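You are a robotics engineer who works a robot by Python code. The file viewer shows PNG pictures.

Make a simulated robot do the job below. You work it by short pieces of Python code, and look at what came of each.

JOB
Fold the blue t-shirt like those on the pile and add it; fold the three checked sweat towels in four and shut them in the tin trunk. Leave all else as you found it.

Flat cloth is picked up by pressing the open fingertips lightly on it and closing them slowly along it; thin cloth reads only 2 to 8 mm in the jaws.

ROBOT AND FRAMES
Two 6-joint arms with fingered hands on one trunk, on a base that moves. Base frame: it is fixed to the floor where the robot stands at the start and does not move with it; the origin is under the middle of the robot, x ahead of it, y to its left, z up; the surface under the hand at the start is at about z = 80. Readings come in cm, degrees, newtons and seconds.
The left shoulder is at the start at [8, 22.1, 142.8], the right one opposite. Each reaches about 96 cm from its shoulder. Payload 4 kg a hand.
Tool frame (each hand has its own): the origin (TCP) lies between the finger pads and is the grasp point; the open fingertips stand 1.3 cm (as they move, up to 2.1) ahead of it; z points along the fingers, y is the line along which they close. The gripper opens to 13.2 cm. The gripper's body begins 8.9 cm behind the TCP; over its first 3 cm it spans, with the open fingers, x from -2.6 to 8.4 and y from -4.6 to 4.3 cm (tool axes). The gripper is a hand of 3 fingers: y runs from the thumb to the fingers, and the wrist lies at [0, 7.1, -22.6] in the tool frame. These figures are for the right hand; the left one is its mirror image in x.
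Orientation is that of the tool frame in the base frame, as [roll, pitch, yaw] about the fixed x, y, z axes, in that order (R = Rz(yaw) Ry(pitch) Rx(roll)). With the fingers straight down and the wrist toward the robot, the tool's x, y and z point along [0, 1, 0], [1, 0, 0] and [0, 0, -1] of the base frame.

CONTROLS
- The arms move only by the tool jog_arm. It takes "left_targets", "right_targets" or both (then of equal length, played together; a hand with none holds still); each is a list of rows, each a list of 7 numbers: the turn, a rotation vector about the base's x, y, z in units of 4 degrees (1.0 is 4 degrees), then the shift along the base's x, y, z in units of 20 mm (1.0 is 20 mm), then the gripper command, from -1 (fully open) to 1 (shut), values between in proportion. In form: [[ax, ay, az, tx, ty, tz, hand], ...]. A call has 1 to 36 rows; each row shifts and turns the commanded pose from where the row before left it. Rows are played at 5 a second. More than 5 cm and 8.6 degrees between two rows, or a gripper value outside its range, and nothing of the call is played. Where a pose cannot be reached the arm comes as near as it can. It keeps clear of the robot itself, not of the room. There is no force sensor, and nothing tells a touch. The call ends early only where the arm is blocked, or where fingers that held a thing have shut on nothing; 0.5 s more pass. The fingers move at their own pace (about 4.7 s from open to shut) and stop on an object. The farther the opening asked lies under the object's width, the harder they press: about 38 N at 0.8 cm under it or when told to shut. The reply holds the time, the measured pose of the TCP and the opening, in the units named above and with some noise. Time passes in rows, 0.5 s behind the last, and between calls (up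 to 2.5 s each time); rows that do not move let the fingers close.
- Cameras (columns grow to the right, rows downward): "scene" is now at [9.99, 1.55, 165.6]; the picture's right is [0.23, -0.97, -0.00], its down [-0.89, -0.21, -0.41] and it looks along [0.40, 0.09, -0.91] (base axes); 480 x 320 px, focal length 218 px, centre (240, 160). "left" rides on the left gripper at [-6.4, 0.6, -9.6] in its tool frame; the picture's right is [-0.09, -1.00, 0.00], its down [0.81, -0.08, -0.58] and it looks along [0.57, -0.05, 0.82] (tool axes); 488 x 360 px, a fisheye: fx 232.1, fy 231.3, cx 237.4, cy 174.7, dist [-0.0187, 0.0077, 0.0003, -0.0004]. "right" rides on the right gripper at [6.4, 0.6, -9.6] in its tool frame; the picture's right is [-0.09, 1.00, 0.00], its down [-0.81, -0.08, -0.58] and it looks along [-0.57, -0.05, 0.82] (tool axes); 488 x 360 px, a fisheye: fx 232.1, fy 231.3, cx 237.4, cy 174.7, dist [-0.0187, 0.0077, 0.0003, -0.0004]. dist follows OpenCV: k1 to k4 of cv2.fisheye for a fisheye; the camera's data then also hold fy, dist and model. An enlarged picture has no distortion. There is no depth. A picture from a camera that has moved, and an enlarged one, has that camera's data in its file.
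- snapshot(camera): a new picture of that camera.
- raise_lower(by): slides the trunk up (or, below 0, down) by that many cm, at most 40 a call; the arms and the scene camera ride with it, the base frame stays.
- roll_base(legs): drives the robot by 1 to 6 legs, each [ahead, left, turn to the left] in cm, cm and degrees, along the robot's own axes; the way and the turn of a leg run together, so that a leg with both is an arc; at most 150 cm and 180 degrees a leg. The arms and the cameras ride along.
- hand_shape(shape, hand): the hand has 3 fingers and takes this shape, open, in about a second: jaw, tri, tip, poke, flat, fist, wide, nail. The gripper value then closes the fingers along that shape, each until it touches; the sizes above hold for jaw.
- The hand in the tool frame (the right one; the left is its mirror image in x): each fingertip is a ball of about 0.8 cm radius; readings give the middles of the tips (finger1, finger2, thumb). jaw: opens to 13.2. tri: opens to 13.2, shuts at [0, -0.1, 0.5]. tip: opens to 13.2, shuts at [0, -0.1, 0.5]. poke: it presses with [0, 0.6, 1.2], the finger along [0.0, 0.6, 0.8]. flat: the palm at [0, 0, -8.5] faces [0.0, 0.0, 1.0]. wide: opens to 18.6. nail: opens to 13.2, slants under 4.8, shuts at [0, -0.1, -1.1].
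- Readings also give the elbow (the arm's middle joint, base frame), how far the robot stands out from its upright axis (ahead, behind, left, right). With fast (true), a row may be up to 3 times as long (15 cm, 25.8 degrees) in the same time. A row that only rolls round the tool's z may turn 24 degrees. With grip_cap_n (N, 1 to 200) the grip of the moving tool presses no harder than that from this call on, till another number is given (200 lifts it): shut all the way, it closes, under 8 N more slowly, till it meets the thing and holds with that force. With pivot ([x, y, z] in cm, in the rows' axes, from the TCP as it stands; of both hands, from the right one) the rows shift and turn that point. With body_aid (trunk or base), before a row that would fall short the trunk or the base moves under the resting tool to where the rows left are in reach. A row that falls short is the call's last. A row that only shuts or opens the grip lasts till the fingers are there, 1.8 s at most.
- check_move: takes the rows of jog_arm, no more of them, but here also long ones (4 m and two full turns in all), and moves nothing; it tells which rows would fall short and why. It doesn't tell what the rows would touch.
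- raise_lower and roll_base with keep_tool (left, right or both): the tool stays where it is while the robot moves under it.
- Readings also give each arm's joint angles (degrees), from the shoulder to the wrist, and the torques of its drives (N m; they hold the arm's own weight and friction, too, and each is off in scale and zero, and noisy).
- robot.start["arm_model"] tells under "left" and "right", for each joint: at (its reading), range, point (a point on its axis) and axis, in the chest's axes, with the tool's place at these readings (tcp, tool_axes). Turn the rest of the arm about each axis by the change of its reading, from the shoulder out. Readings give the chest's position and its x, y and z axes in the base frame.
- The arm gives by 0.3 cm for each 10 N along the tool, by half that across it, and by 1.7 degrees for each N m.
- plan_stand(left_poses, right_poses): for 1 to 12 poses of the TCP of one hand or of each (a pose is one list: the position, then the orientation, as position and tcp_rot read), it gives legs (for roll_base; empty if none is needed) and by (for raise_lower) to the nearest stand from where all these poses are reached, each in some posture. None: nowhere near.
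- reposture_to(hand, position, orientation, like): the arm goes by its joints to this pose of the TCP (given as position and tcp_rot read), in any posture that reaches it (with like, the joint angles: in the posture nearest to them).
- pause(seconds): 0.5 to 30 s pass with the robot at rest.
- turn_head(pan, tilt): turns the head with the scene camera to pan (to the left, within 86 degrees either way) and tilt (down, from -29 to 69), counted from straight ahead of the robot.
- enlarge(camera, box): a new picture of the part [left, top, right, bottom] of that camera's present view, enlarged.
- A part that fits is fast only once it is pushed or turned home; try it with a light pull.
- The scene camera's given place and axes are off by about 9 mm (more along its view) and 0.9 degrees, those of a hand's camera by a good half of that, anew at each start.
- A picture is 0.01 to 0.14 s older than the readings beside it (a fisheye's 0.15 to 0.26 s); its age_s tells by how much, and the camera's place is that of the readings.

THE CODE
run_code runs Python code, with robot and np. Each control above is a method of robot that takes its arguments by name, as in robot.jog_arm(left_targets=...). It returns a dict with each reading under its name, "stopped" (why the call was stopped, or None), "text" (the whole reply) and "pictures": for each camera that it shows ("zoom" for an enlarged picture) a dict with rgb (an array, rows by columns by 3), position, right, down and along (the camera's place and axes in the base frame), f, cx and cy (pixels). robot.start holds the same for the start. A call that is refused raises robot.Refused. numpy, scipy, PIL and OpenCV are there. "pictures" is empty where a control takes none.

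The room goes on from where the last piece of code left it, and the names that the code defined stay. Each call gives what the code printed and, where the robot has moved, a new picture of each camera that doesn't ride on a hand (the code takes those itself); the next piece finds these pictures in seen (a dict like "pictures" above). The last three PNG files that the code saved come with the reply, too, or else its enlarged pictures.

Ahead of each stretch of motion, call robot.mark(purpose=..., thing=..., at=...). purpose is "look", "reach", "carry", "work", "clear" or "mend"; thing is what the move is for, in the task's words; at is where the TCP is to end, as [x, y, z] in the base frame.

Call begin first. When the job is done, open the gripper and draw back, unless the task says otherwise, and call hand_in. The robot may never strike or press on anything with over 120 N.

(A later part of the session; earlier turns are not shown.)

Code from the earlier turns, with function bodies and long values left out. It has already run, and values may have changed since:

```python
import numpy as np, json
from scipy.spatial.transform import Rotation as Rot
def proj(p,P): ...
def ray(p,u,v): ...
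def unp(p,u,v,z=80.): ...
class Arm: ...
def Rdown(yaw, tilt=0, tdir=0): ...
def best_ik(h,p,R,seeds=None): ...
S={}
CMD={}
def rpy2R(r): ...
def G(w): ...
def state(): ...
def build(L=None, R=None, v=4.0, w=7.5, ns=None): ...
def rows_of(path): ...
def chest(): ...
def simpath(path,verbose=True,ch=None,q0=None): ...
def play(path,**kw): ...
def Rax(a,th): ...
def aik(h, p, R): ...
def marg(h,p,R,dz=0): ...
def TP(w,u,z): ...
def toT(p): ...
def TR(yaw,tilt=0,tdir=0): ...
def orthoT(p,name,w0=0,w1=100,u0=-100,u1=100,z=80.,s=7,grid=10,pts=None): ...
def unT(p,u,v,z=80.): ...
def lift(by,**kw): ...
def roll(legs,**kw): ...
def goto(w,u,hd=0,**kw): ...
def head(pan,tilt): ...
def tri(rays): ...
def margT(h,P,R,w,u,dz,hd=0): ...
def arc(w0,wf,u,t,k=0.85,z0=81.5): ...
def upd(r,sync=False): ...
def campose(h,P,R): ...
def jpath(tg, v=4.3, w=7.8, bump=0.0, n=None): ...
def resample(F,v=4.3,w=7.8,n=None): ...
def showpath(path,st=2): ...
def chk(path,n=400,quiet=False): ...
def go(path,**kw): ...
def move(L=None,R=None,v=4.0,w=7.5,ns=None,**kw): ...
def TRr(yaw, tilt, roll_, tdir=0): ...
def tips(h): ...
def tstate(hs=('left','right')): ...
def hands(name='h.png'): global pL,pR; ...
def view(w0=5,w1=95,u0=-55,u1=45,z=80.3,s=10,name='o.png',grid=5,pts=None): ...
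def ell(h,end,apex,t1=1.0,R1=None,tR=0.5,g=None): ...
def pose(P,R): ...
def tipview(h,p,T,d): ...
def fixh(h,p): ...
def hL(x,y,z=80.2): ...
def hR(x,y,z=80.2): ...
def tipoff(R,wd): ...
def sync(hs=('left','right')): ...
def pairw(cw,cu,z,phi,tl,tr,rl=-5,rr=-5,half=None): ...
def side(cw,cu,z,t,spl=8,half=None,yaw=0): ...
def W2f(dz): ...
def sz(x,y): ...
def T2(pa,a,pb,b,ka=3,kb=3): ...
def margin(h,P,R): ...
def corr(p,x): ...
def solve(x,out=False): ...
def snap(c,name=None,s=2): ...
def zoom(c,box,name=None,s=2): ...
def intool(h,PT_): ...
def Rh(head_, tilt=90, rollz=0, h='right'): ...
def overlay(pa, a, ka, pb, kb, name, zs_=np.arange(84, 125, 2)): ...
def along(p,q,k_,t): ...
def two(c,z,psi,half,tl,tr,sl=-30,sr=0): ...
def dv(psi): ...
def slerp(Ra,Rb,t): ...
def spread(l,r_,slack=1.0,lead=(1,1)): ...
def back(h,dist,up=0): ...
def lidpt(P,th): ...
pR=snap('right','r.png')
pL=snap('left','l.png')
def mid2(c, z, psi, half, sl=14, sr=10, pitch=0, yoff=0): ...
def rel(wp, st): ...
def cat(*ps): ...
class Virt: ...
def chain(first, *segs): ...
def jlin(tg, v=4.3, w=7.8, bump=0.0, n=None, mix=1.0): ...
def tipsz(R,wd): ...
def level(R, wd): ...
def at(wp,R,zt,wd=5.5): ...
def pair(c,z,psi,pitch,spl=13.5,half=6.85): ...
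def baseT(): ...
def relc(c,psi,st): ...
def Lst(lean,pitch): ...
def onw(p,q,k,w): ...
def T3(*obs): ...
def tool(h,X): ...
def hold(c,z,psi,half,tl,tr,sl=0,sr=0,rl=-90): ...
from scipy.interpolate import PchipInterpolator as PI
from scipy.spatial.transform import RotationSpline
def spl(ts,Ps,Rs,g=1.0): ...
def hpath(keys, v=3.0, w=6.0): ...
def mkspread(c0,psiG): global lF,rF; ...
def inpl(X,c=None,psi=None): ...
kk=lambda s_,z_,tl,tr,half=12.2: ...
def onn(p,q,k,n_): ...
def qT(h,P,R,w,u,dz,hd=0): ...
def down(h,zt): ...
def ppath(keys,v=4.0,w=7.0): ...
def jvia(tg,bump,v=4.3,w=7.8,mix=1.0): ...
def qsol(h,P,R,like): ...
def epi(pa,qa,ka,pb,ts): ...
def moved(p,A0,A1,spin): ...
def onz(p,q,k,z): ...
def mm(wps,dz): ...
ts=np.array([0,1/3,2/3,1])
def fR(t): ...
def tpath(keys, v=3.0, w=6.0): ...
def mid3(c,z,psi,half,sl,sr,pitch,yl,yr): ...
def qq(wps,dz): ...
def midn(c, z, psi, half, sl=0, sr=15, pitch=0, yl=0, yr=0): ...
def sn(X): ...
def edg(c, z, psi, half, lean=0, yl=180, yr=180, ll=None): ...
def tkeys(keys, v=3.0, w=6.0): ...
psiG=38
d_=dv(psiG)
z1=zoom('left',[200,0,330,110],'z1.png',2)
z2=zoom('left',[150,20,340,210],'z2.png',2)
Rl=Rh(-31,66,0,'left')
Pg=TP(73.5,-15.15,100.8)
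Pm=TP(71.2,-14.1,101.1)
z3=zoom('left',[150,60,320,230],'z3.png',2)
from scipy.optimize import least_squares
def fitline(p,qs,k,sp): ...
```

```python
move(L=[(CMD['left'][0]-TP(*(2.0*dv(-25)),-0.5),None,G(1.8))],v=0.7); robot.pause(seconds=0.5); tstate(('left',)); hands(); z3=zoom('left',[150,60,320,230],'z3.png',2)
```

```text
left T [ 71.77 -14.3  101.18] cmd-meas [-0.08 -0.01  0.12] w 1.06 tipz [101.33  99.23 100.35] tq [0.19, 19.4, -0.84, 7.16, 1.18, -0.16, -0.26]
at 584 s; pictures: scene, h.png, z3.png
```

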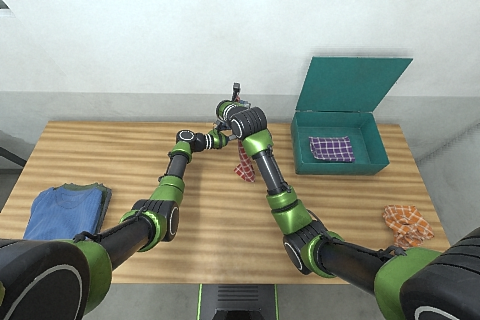

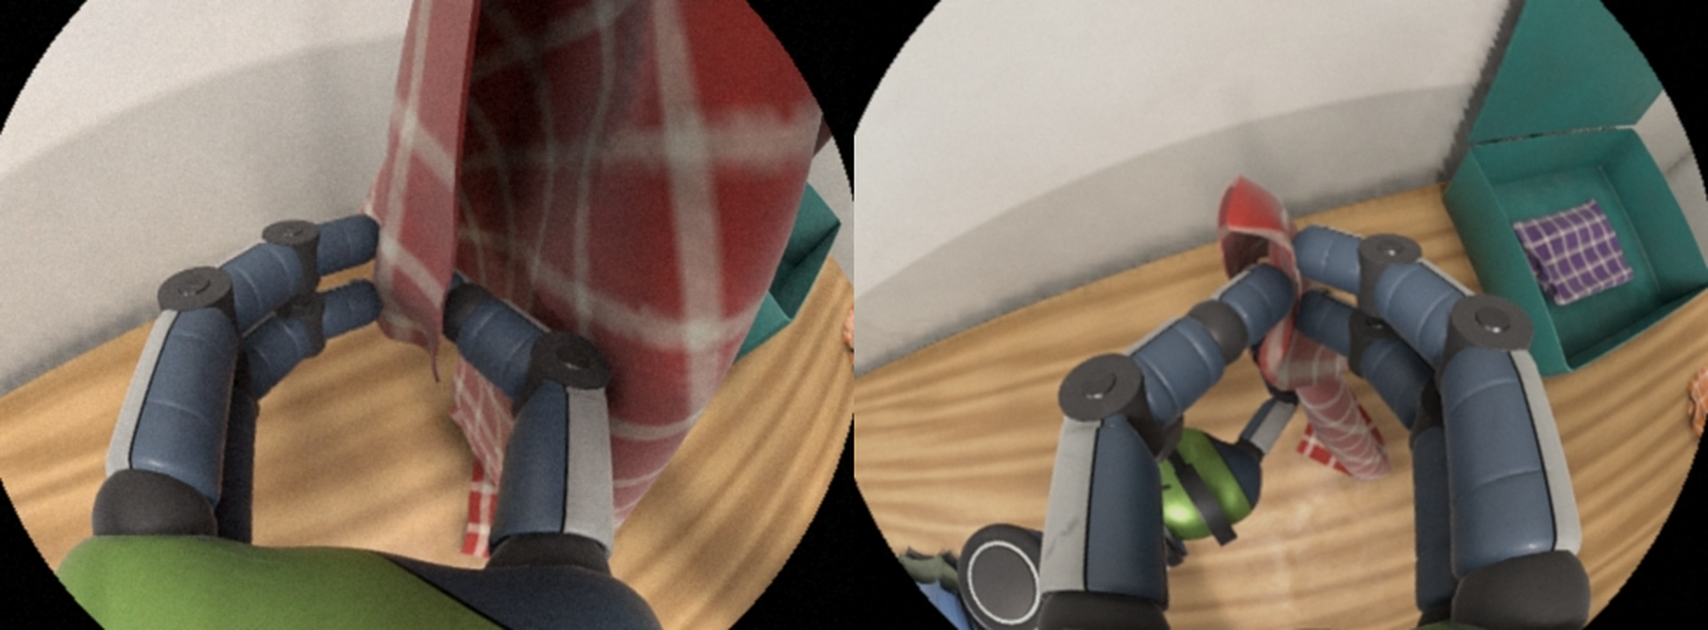

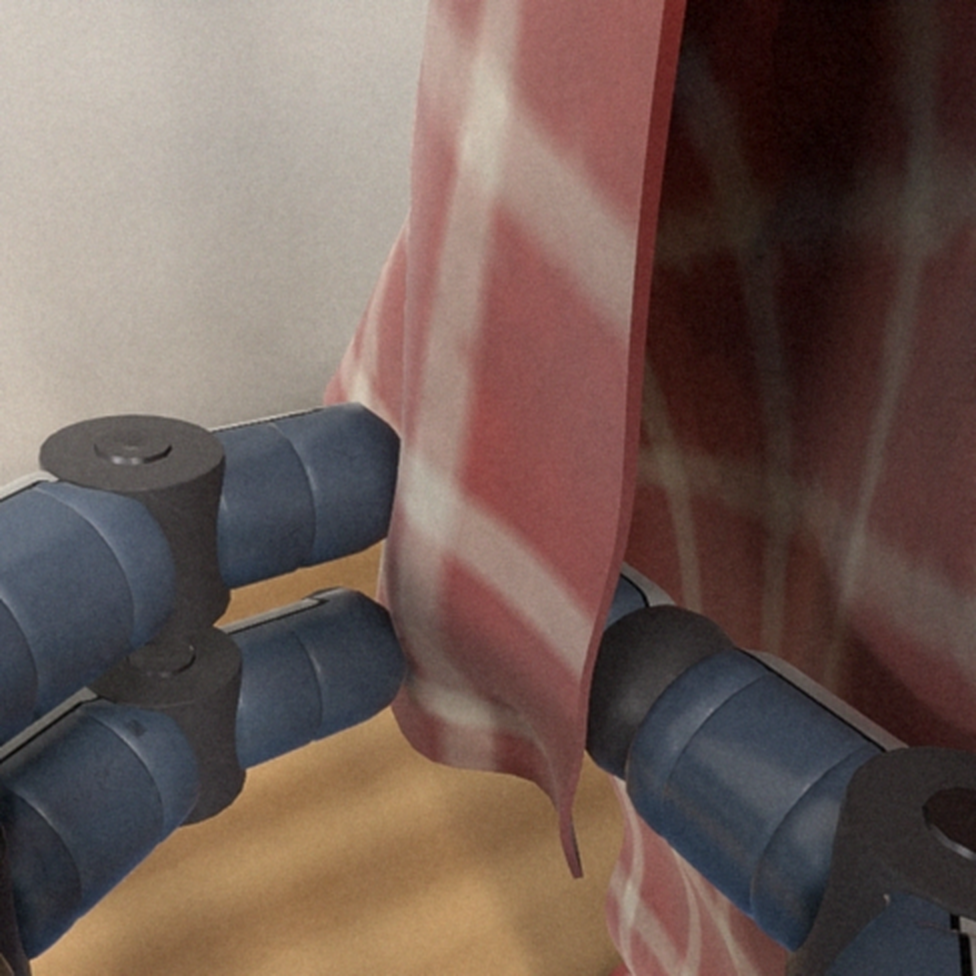

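```python
for X in fitline(z3,[(465,707),(430,505),(485,135)],2,[3.35,3.35]): print(X.round(1),tool('left',X))
for X in fitline(z3,[(560,805),(585,650),(635,290)],2,[3.35,3.35]): print(X.round(1),tool('left',X))
print(S['left_fingertips'])
```

```text
[ 70.2 -14.2 101.1] [ 0.6 -0.7 -1.3]
[ 70.4 -13.8 104.4] [-2.4 -0.2 -2.6]
[ 70.3 -13.9 107.8] [-5.4 -0.4 -4. ]
[ 68.8 -14.5 101.1] [ 1.1 -1.7 -2.2]
[ 68.7 -14.2 104.4] [-1.8 -1.5 -3.7]
[ 68.9 -14.1 107.7] [-4.9 -1.3 -5. ]
[[-1.18, 0.8, 0.31], [1.15, 0.7, 0.26], [0.03, -0.63, 0.0]]
at 584 s; pictures: none, as the robot has not moved
```

```python
move(L=[(None,None,G(2.8)),(CMD['left'][0]+TP(*(0.3*dv(60)),0.6),None,None)],ns=[3,2]); robot.pause(seconds=0.5); tstate(('left',)); hands(); z3=zoom('left',[150,60,320,230],'z3.png',2)
```

```text
left T [ 71.9  -14.01 101.78] cmd-meas [-0.06 -0.03  0.12] w 2.89 tipz [101.86  99.68 100.76] tq [-0.5, 20.61, 0.25, 6.87, 1.06, -0.17, -0.2]
at 587 s; pictures: scene, h.png, z3.png
```

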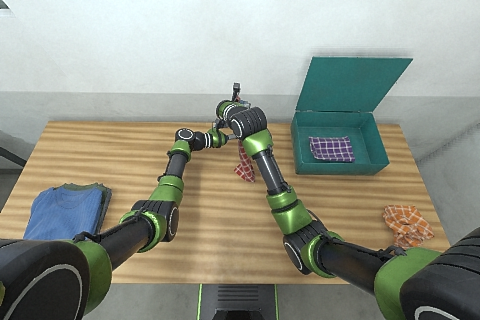

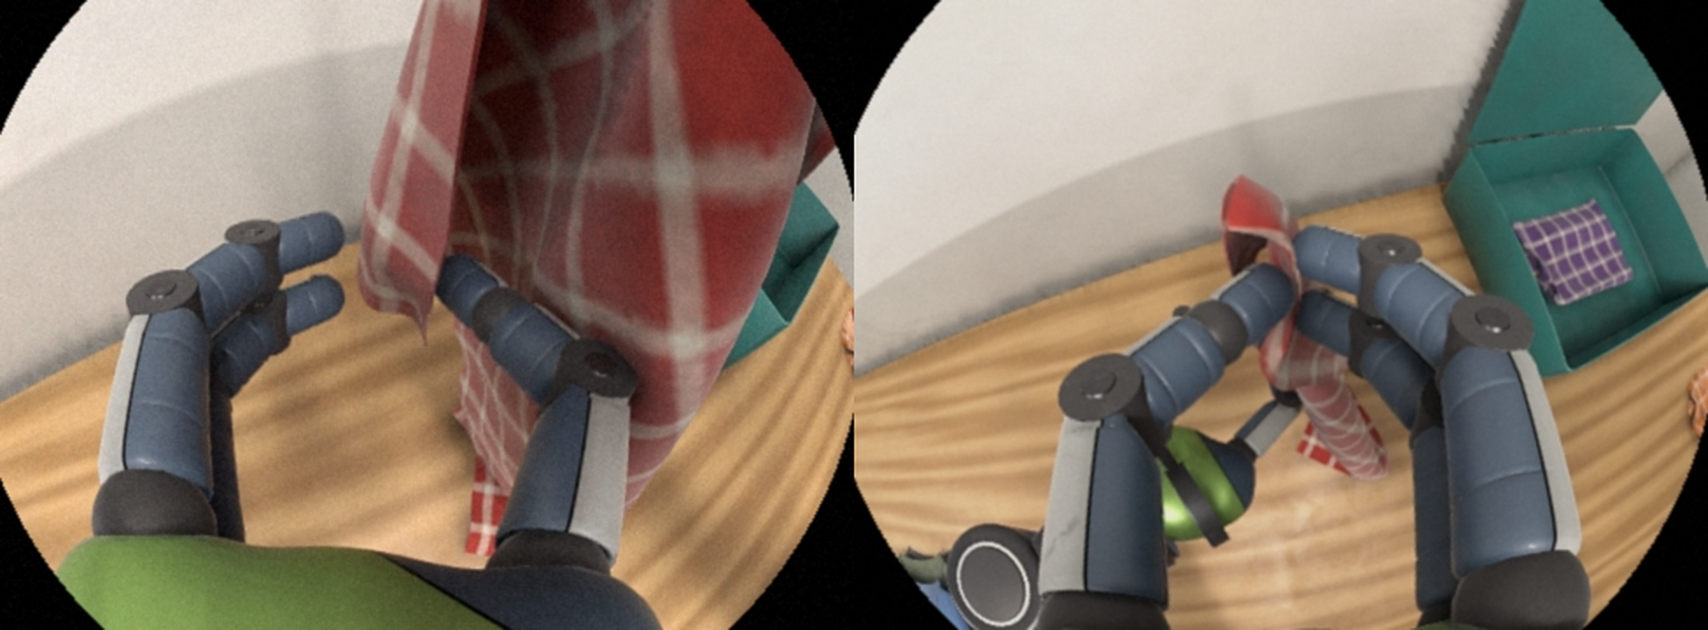

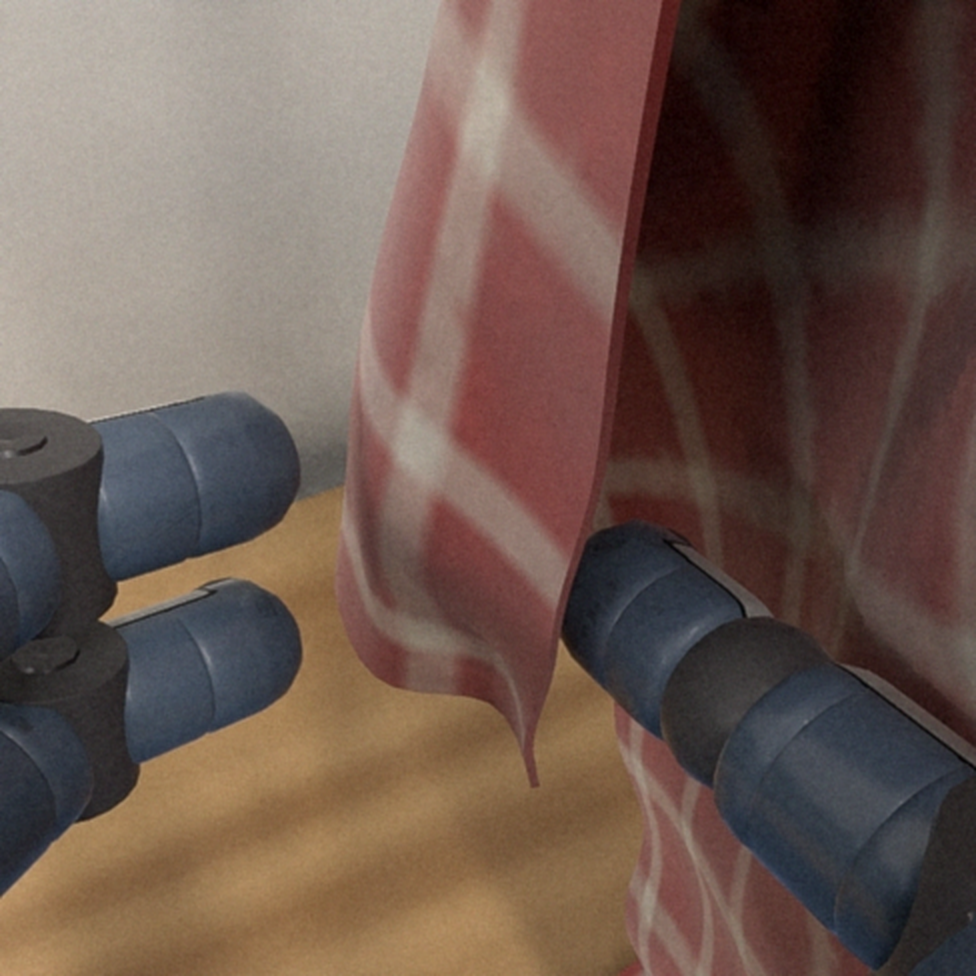

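```python
for X in fitline(z3,[(418,632),(420,445),(490,125)],2,[3.35,3.35]): print(X.round(1),tool('left',X))
for X in fitline(z3,[(525,730),(565,590),(618,280)],2,[3.35,3.35]): print(X.round(1),tool('left',X))
```

```text
[ 72.  -14.1 100.8] [ 0.8 -0.1  0.5]
[ 71.9 -14.1 104.2] [-2.2 -0.  -0.9]
[ 71.7 -14.4 107.5] [-5.2 -0.4 -2.3]
[ 70.3 -14.7 100.7] [ 1.4 -1.4 -0.4]
[ 70.  -14.6 104. ] [-1.5 -1.4 -2.1]
[ 70.2 -14.5 107.3] [-4.6 -1.4 -3.4]
at 587 s; pictures: none, as the robot has not moved
```

```python
move(L=[(CMD['left'][0]+CMD['left'][1]@np.array([0,-0.3,0.1]),None,1.0),None],ns=[6,3]); tstate(('left',)); hands(); z3=zoom('left',[150,60,320,230],'z3.png',2); print(S['left_fingertips'])
```

```text
left T [ 71.88 -14.34 101.7 ] cmd-meas [-0.11 -0.01  0.16] w 0.68 tipz [101.97  99.75 100.99] tq [0.15, 20.35, -0.74, 7.09, 1.01, -0.11, -0.31]
[[-1.25, 0.55, 0.18], [1.2, 0.49, 0.15], [-0.02, -0.23, -0.19]]
at 590 s; pictures: scene, h.png, z3.png
```

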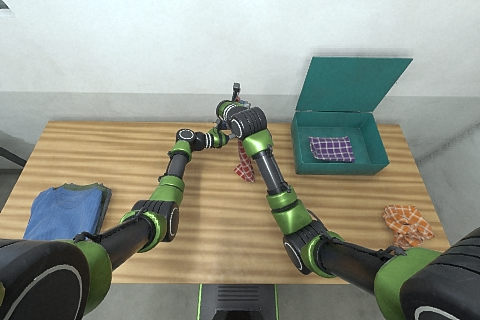

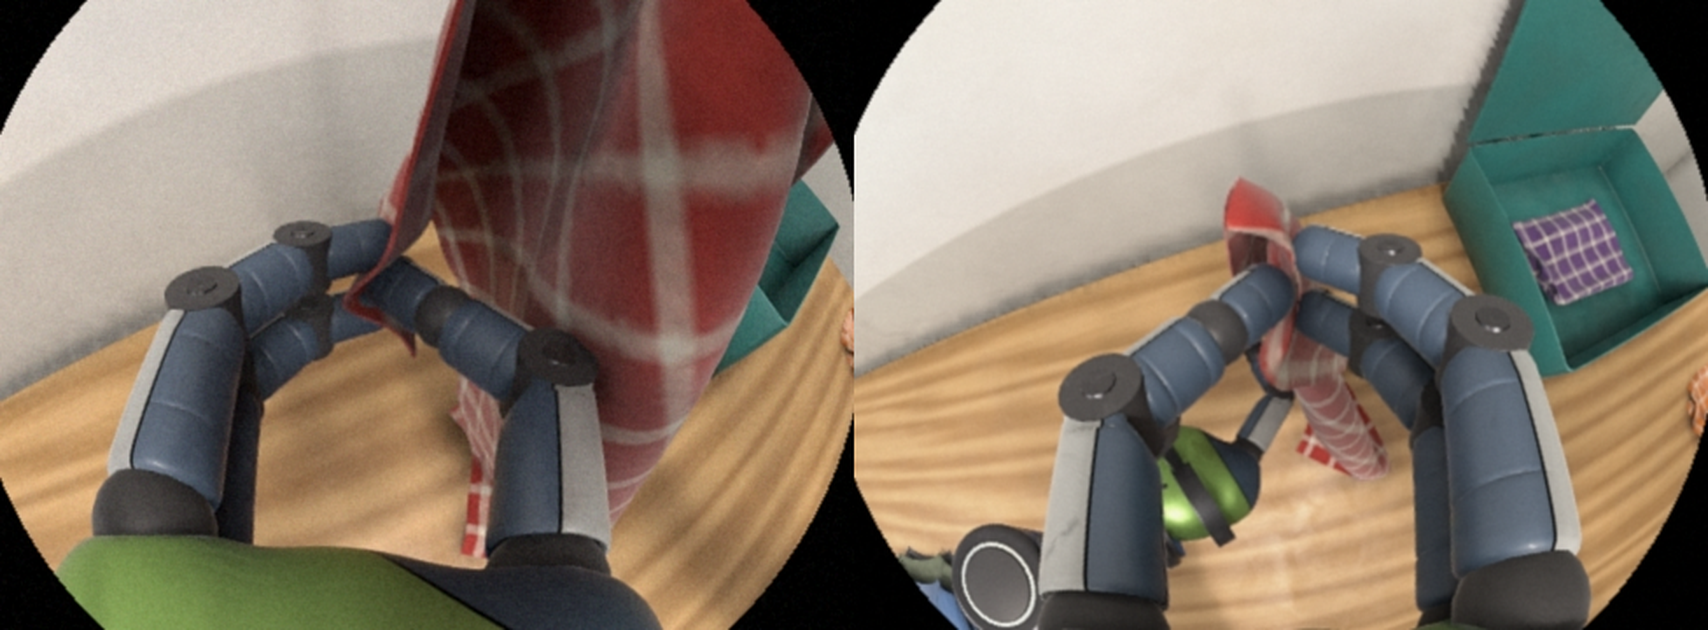

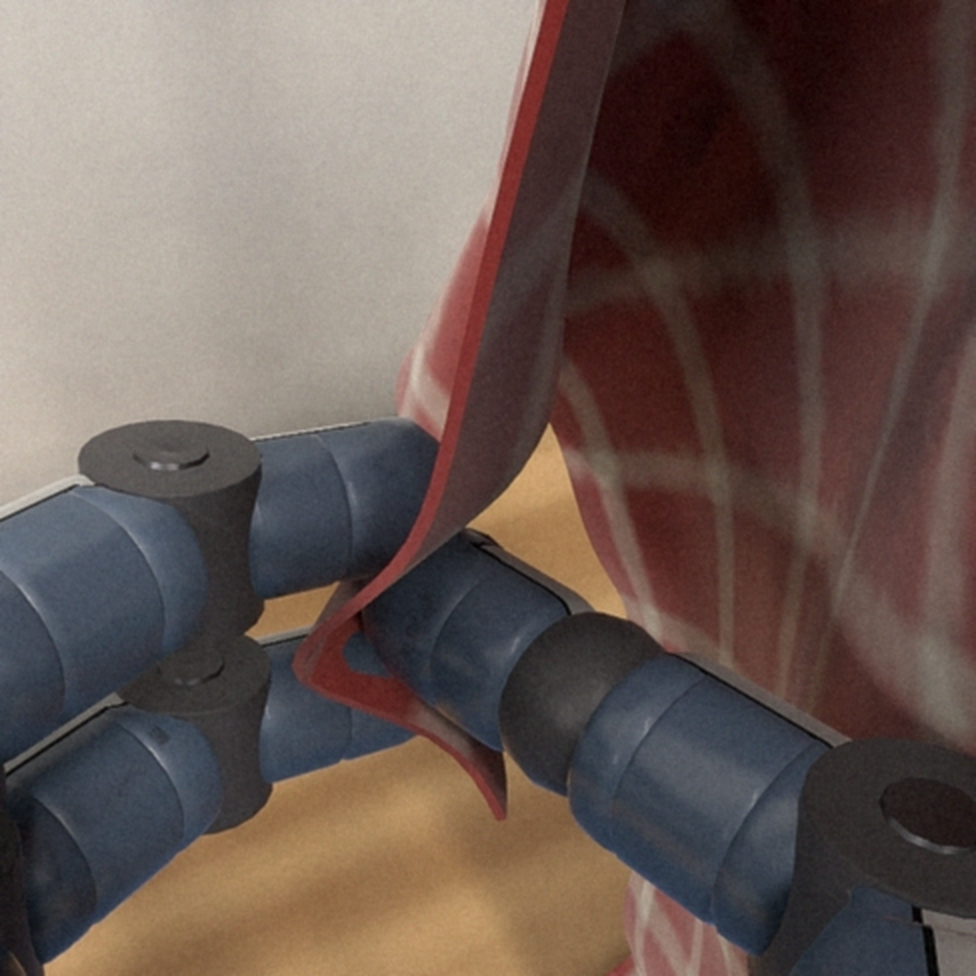

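```python
for cc in [(54,-21),(55,-19),(54,-17)]:
  for sl in (-38,-25,-12):
    c=np.array(cc,float); print(cc,sl,[mm(two(c+s*d_,z,psiG,11.6,t,t+2,sl,-2),15.4) for s,z,t in [(-1,125,80),(24,99.5,68),(2,83.4,52)]],qq(two(c-d_,125,psiG,11.6,80,80,sl,-2),15.4)[0])
def mkspreadR(lF,rF,Rk,Pk,ok_,Lk):
    o=toT(CMD['left'][0]-CMD['right'][0]); L0=np.linalg.norm(o); az0=np.degrees(np.arctan2(o[1],o[0])); el0=np.degrees(np.arcsin(o[2]/L0))
    oF=toT(lF[0]-rF[0])
    fR=spl(ts,[CMD['right'][0],*Pk,rF[0]],[CMD['right'][1],*Rk,rF[1]])
    fo=PI(ts,np.array([[L0,az0,el0],*ok_,[np.linalg.norm(oF),np.degrees(np.arctan2(oF[1],oF[0])),0]]))
    rs=RotationSpline(ts,Rot.from_matrix(np.array([CMD['left'][1],*Lk,lF[1]])))
    def fL(t):
        L_,a_,e_=fo(t); o_=L_*np.r_[np.cos(np.radians(e_))*dv(a_),np.sin(np.radians(e_))]
        return [fR(t)[0]+TP(*o_),rs(t).as_matrix(),1.0]
    return resample({'left':fL,'right':fR},v=2.6,w=6.5)
```

```text
(54, -21) -38 [[6, 22], [57, 10], [59, 30]] (-46, 141, -27, -90, 38)
(54, -21) -25 [[11, 22], [55, 10], [56, 30]] (-53, 136, -36, -100, 52)
(54, -21) -12 [[6, 22], [51, 10], [52, 30]] (-56, 130, -42, -109, 62)
(55, -19) -38 [[5, 24], [57, -99], [59, 26]] (-41, 142, -24, -88, 34)
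(55, -19) -25 [[10, 24], [56, -99], [56, 26]] (-48, 137, -34, -98, 49)
(55, -19) -12 [[8, 24], [52, -99], [52, 26]] (-52, 131, -41, -107, 59)
(54, -17) -38 [[3, 22], [57, -99], [56, 28]] (-38, 144, -23, -85, 32)
(54, -17) -25 [[7, 22], [56, -99], [58, 28]] (-47, 140, -34, -96, 48)
(54, -17) -12 [[9, 22], [53, -99], [55, 28]] (-51, 134, -40, -106, 59)
at 590 s; pictures: none, as the robot has not moved
```

```python
psiG=38; c0=np.array([53.6,-21.]); d_=dv(psiG)
lF,rF=two(c0-1.0*d_,126,psiG,11.4,80,80,-18,-2)
p=mkspreadR(lF,rF,[slerp(CMD['right'][1],rF[1],1/3),slerp(CMD['right'][1],rF[1],2/3)],[TP(67,-21,127),TP(64,-27,129)],[[20.5,85,-55],[21.8,112,-22]],[slerp(CMD['left'][1],lF[1],1/3),slerp(CMD['left'][1],lF[1],2/3)])
ok,res=simpath(p); showpath(p,3)
robot.mark(purpose='work',thing='red checked towel: spread it by its hem',at=rF[0].round(1).tolist())
if ok and chk(p):
    play(p); robot.pause(seconds=0.8); tstate(); hands(); zs=zoom('scene',[160,90,310,230],'zs.png',2)
```

```text
left rows 19 maxerr 0.00 bad [] qmin [ -56.  -10.    0.   63.  -41. -107.   11.] qmax [ -2.  17.   0. 136.  70. -68.  57.] end [ -56.   -9.    0.  134.  -41. -107.   57.] step 7
right rows 19 maxerr 0.00 bad [] qmin [-27.  -3.   0. 107.   9. -92. -32.] qmax [  4.  11.   0. 127.  26. -57. 102.] end [  4.  -3.   0. 127.  24. -91. -32.] step 8
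left [[72, -14, 103], [70, -11, 107], [67, -9, 111], [62, -8, 116], [56, -8, 121], [51, -10, 124], [46, -13, 126]]
right [[68, -17, 121], [67, -19, 125], [67, -22, 127], [65, -25, 129], [64, -27, 129], [62, -29, 128], [60, -31, 126]]
every row is in reach
left T [ 45.87 -12.65 125.88] cmd-meas [-0.07  0.02  0.12] w 0.65 tipz [125.59 125.54 124.89] tq [-0.89, 6.46, -1.02, 6.79, -0.54, 0.49, 0.15]
right T [ 59.73 -30.53 126.01] cmd-meas [ 0.11 -0.07 -0.01] w 0.0 tipz [126.05 126.12 124.57] tq [-0.98, 12.47, -0.21, 8.71, 0.31, 0.42, -0.1]
at 597 s; pictures: scene, h.png, zs.png
```

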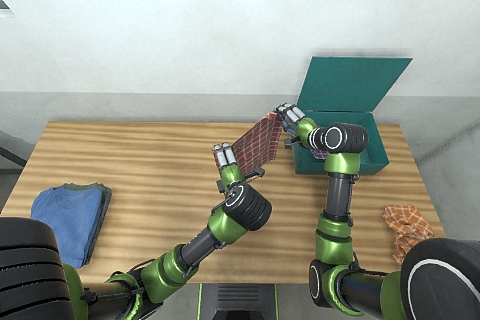

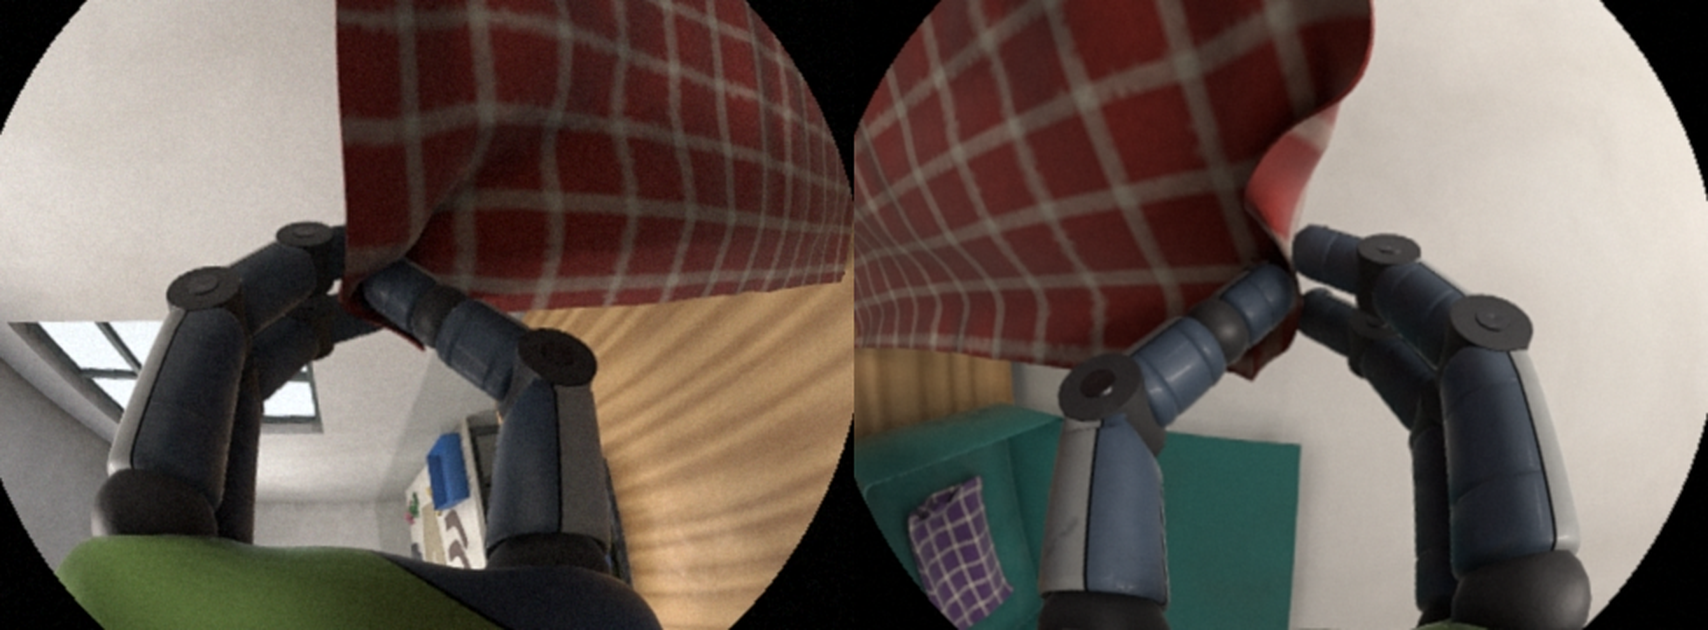

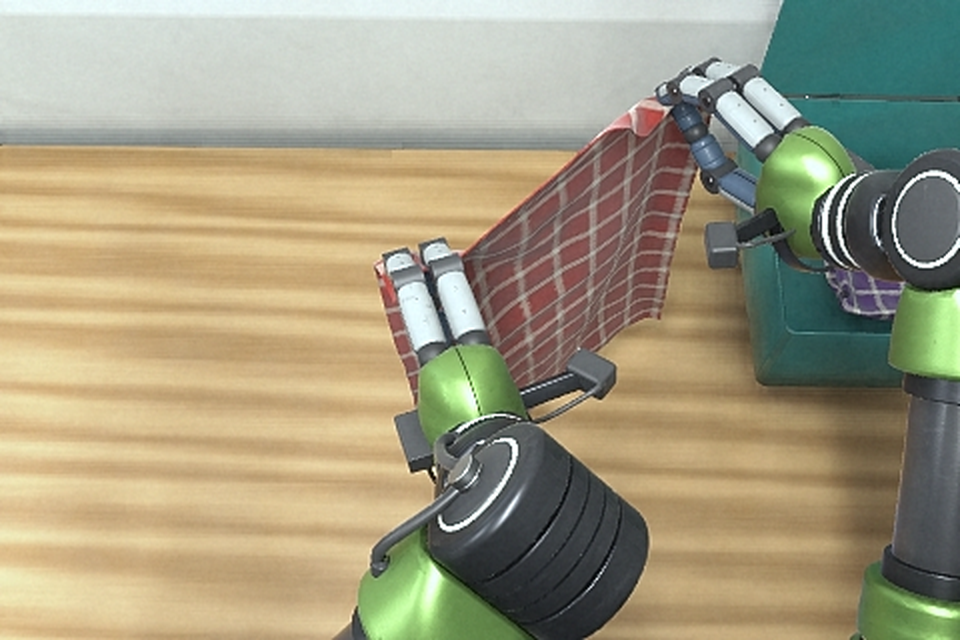

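```python
def gp(sL,zL,sR,zR,tl,tr,sl=-18,sr=-4,half=11.4):
    n=dv(psiG+90)
    return (TP(*(c0+sL*d_+n*half),zL),TR(psiG+sl,tl,psiG+sl),None),(TP(*(c0+sR*d_-n*half),zR),TR(psiG+sr,tr,psiG+sr),None)
def gpath(keys,v,w=6):
    W=[gp(*k) for k in keys]; return build([x[0] for x in W],[x[1] for x in W],v=v,w=w)
k1=[(-2.6,125.6,-2.6,123.4,80,80),(0.6,122.6,0.6,120.4,78,78),(10,114,10,111.7,72,70,-18,-6),(23.2,100,23.2,97.7,64,60,-18,-10)]
for k in k1: print(mm(gp(*k),15.4))
p=gpath(k1,[1.0,1.5,2.3,2.3]); ok,res=simpath(p); print(chk(p))
```

```text
[7, 20]
[13, 27]
[28, 39]
[47, 11]
left rows 22 maxerr 0.00 bad [] qmin [ -59.  -12.    0.   86.  -41. -108.   33.] qmax [-11.   2.   0. 133. -13. -68.  59.] end [-11.   2.   0.  86. -13. -68.  33.] step 5
right rows 22 maxerr 0.02 bad [] qmin [-17.  -7.   0.  24.   5. -90. -33.] qmax [  5.  41.   0. 127.  24. -46. -13.] end [-17.  41.   0.  24.   5. -46. -13.] step 18
every row is in reach
True
at 598 s; pictures: scene
```

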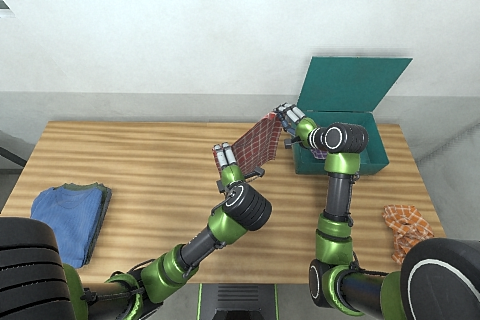

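```python
k1=[(-4,125.4,-4,123.1,80,80,-20,-4),(-0.2,122.8,-0.2,120.5,78,78,-20,-4),(8.6,115,8.6,112.7,72,70,-18,-6),(23.2,100,23.2,97.7,64,60,-18,-10)]
p=gpath(k1,[1.1,1.6,2.3,2.3]); ok,res=simpath(p)
robot.mark(purpose='work',thing='red checked towel: first fold',at=gp(1,83.4,3,83.4,50,50)[1][0].round(1).tolist())
if ok: go(p)
tstate(); hands(); zs=zoom('scene',[170,110,290,220],'zs.png',2)
```

```text
left rows 23 maxerr 0.01 bad [] qmin [ -61.  -12.    0.   86.  -41. -108.   33.] qmax [-11.   2.   0. 134. -13. -68.  60.] end [-11.   2.   0.  86. -13. -68.  33.] step 4
right rows 23 maxerr 0.02 bad [] qmin [-17.  -9.   0.  24.   5. -90. -34.] qmax [  7.  41.   0. 128.  24. -46. -13.] end [-17.  41.   0.  24.   5. -46. -13.] step 18
left T [64.82  2.34 99.85] cmd-meas [ 0.04 -0.07  0.15] w 0.65 tipz [99.47 99.42 99.02] tq [1.13, 11.95, -0.82, 7.66, -0.35, 0.11, 0.21]
right T [ 78.74 -15.54  97.7 ] cmd-meas [ 0.16 -0.16 -0.  ] w 0.0 tipz [97.46 97.49 96.21] tq [-0.16, 31.22, -0.47, 8.94, -0.09, 0.2, 0.03]
at 604 s; pictures: scene, h.png, zs.png
```

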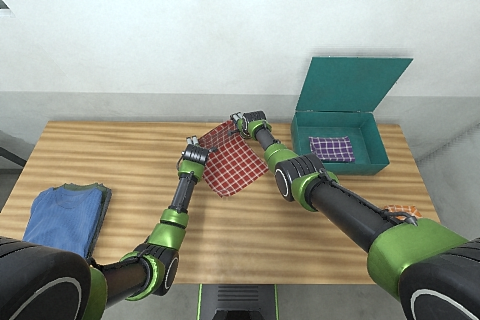

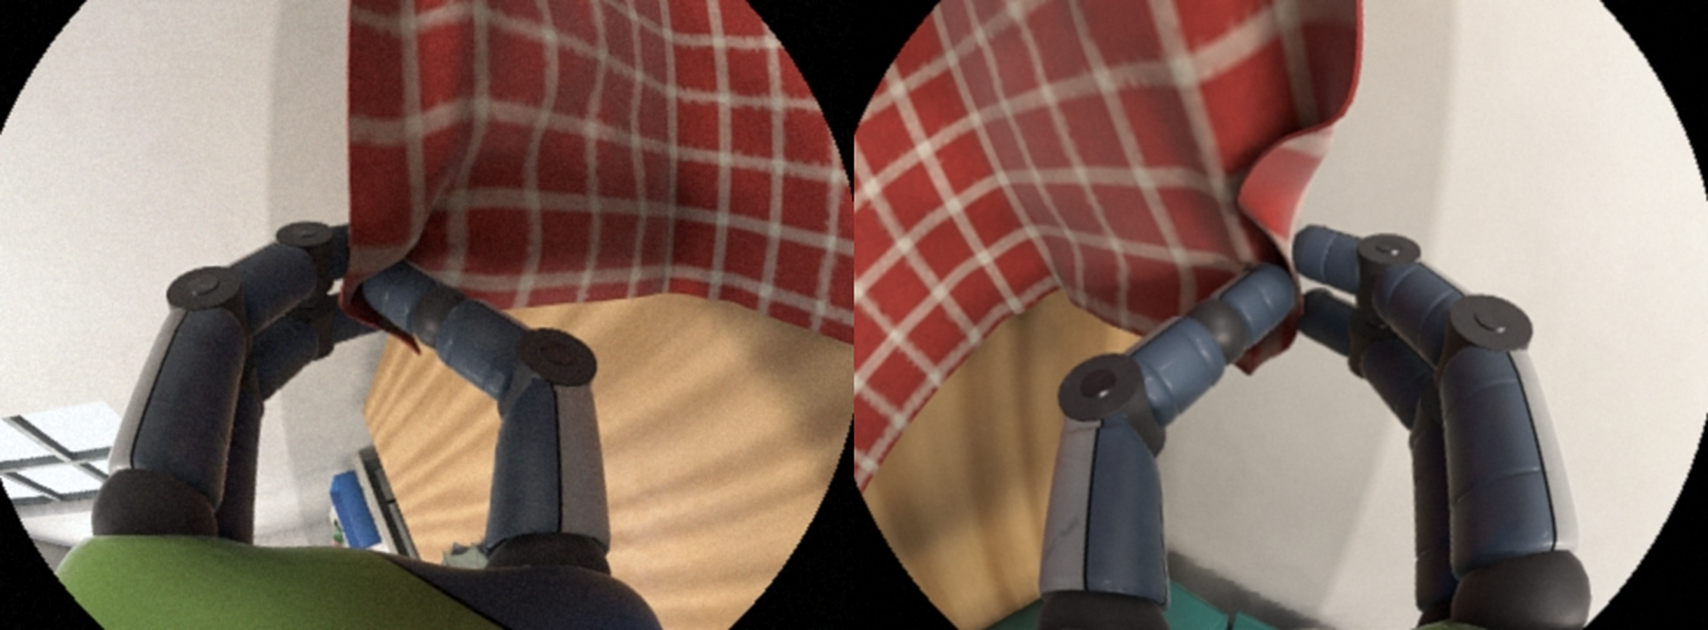

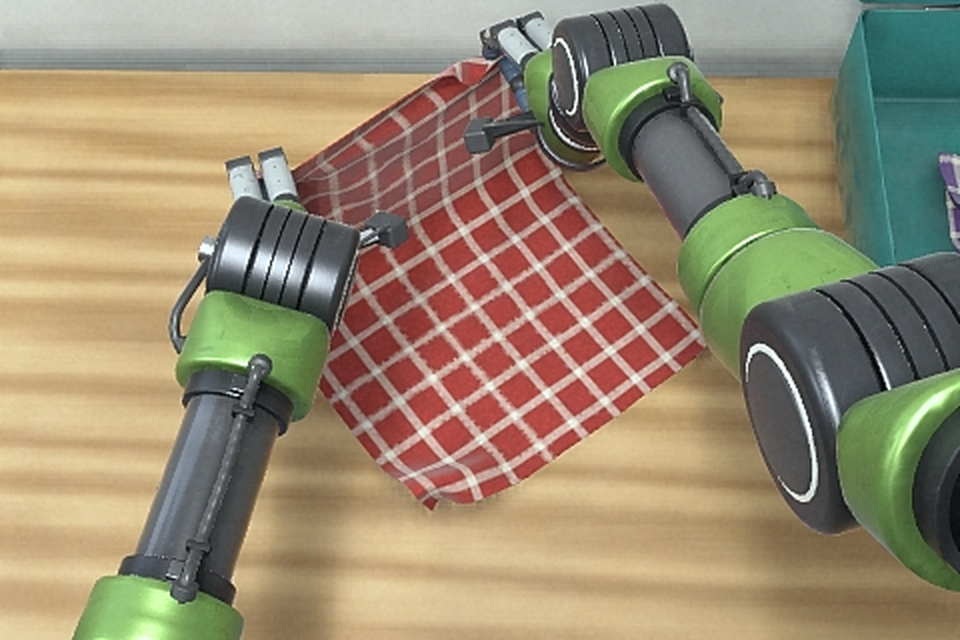

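```python
for q in [(705,347),(650,390),(560,453),(480,502),(432,511),(380,466),(325,398),(560,170),(640,270)]: print(q,inpl(onz(zs,q,2,80.25)))
print('L',[inpl(onz(pL,q,1.75,80.25)).tolist() for q in [(665,293),(718,298),(765,312),(812,328),(850,340)]])
print('R',[inpl(onz(pR,(q[0]-854,q[1]),1.75,80.25)).tolist() for q in [(1058,288),(1020,312),(985,342),(945,380),(868,475)]])
zs2=zoom('scene',[205,170,255,205],'zs2.png',2)
```

```text
(705, 347) [ -1.1 -14.2  80.2]
(650, 390) [-1.4 -7.8 80.2]
(560, 453) [-1.3  1.9 80.2]
(480, 502) [-0.8  9.7 80.2]
(432, 511) [ 1.  13.3 80.2]
(380, 466) [ 6.7 14.5 80.2]
(325, 398) [14.6 14.8 80.2]
(560, 170) [ 21.  -15.3  80.2]
(640, 270) [  8.2 -14.5  80.2]
L [[24.2, 15.5, 80.2], [20.2, 14.8, 80.2], [16.9, 14.7, 80.2], [13.8, 14.7, 80.2], [11.3, 14.5, 80.2]]
R [[23.8, -16.0, 80.2], [20.7, -15.3, 80.2], [17.8, -15.0, 80.2], [14.4, -14.7, 80.2], [6.5, -14.5, 80.2]]
at 604 s; pictures: zs2.png
```

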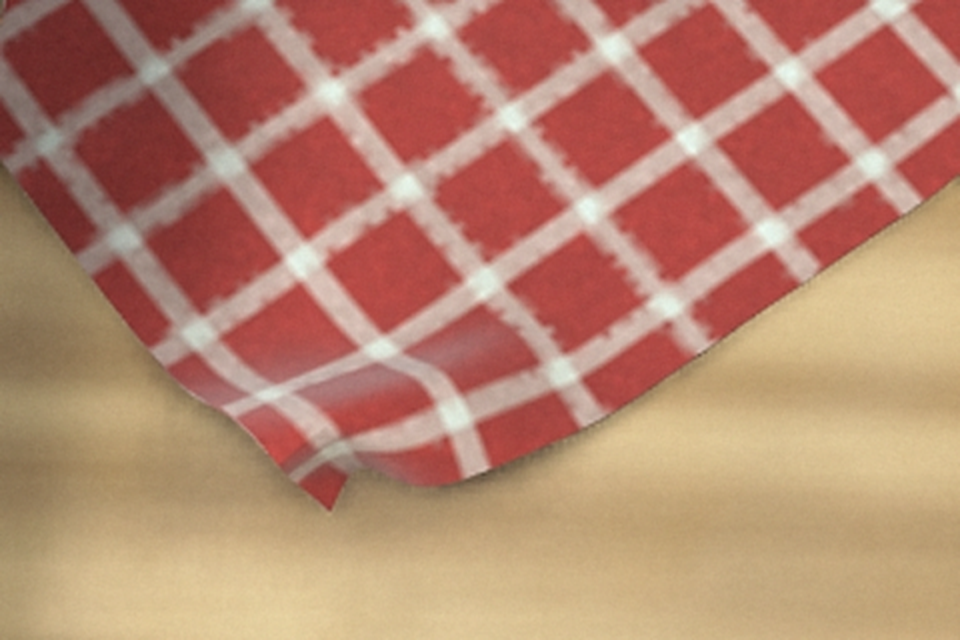

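```python
def gp(sL,zL,sR,zR,tl,tr,sl=-18,sr=-4,half=11.4,nn=0):
    n=dv(psiG+90)
    return (TP(*(c0+sL*d_+n*(half+nn)),zL),TR(psiG+sl,tl,psiG+sl),None),(TP(*(c0+sR*d_-n*(half-nn)),zR),TR(psiG+sr,tr,psiG+sr),None)
k2=[(19,100,19.3,97.7,62,60,-16,-8,11.4,.3),(13.5,96.8,14.4,94.8,58,57,-14,-3,11.4,.7),(8.3,92,9.8,90.6,55,54,-12,2,11.4,1.0),(3.6,87.2,5.6,86.6,52,52,-10,6,11.4,1.3),(0.8,83.8,3.1,83.8,50,50,-10,8,11.4,1.3)]
p=gpath(k2,[2.0,2.2,2.2,2.0,1.3]); ok,res=simpath(p)
if ok: go(p)
tstate(); hands(); zs=zoom('scene',[170,110,290,220],'zs.png',2)
```

```text
left rows 18 maxerr 0.00 bad [] qmin [-39.  -5.   0.  70. -14. -74.  35.] qmax [-12.   1.   0.  91. -10. -63.  71.] end [-39.  -3.   0.  70. -10. -63.  71.] step 3
right rows 18 maxerr 0.02 bad [] qmin [-17.  17.   0.  36.   5. -60. -44.] qmax [ -6.  35.   0.  53.   9. -51. -14.] end [ -6.  18.   0.  43.   8. -53. -44.] step 7
left T [ 46.41 -10.45  83.64] cmd-meas [-0.   -0.05  0.16] w 0.65 tipz [83.14 83.12 82.89] tq [0.49, 8.08, -0.94, 6.7, 0.06, 0.0, 0.03]
right T [ 62.04 -27.    83.82] cmd-meas [ 0.22 -0.05 -0.02] w 0.0 tipz [83.41 83.4  82.34] tq [-0.73, 21.23, -0.38, 7.0, 0.15, 0.08, -0.05]
at 608 s; pictures: scene, h.png, zs.png
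```

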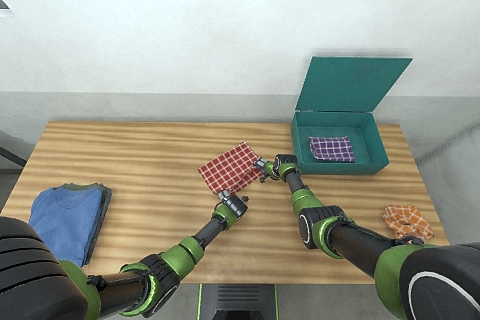

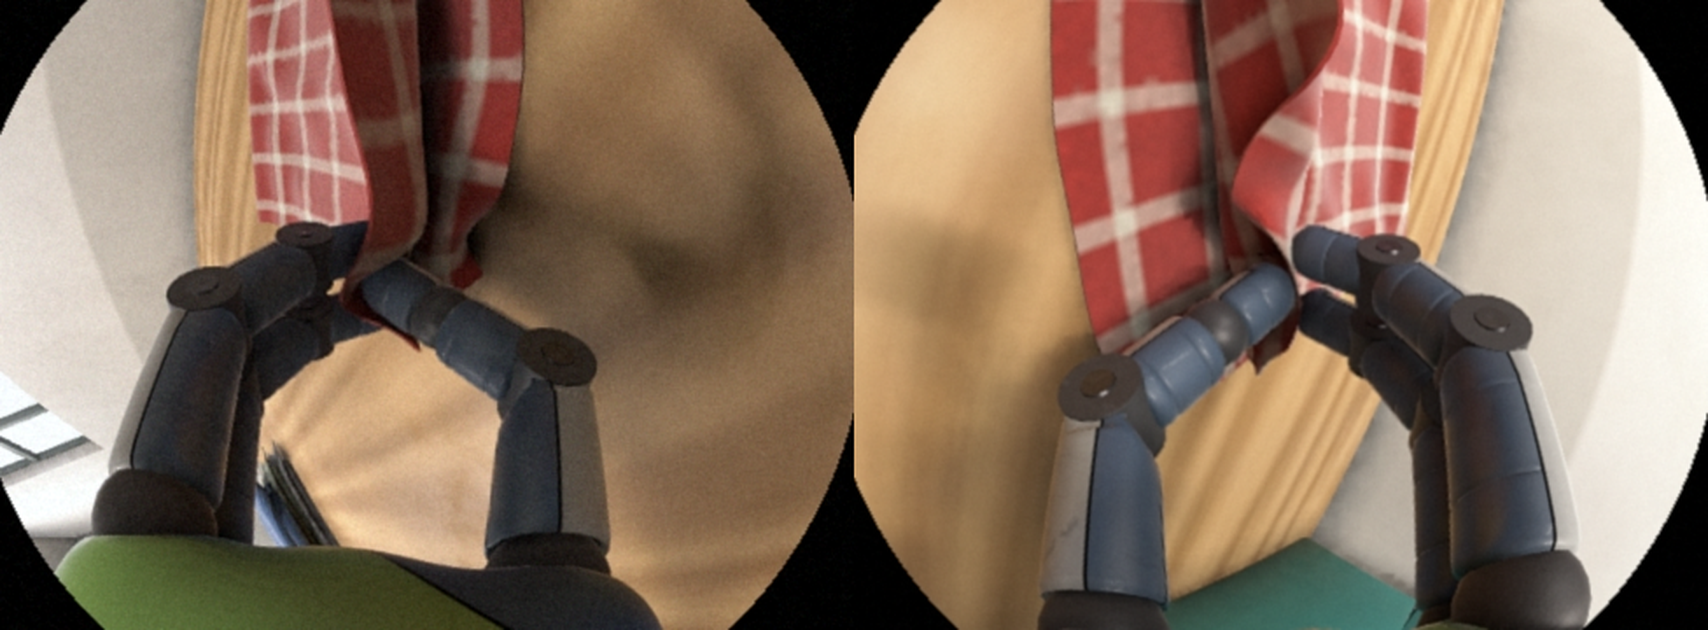

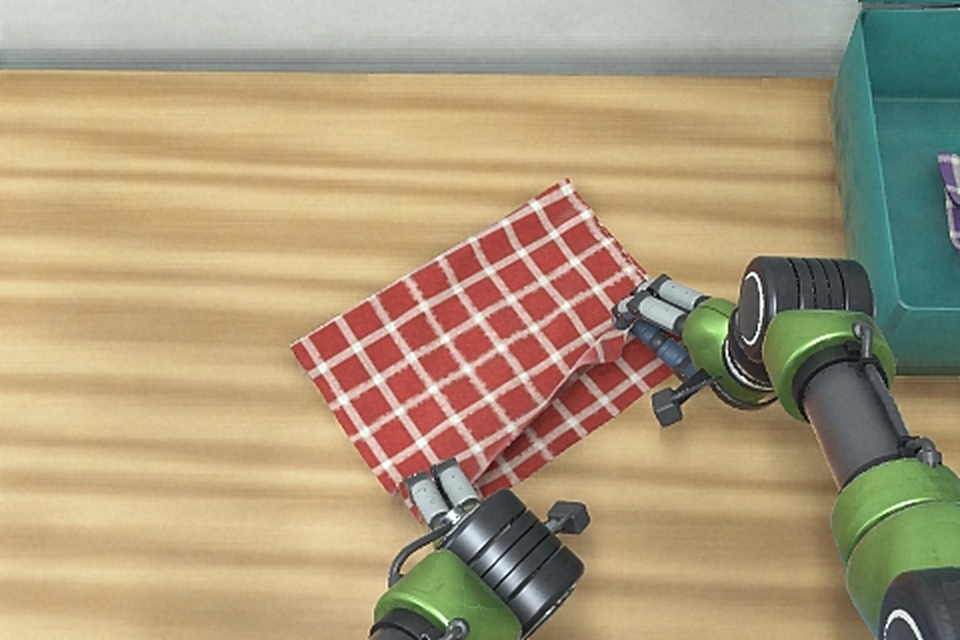

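```python
p=gpath([(0.5,83.6,2.7,83.8,52,50,-10,14,12.05,1.0)],[0.4]); go(p); tstate(); hands(); zs=zoom('scene',[195,135,275,205],'zs.png',2)
```

```text
left T [ 46.06 -10.53  83.51] cmd-meas [-0.1   0.12  0.09] w 0.65 tipz [83.04 83.   82.75] tq [-0.53, 4.2, -0.41, 4.88, -0.04, -0.75, 0.45]
right T [ 62.18 -27.96  83.75] cmd-meas [ 0.35 -0.08  0.05] w 0.0 tipz [83.35 83.34 82.27] tq [2.31, 24.3, -0.65, 8.72, 0.03, 0.47, 0.35]
at 609 s; pictures: scene, h.png, zs.png
```

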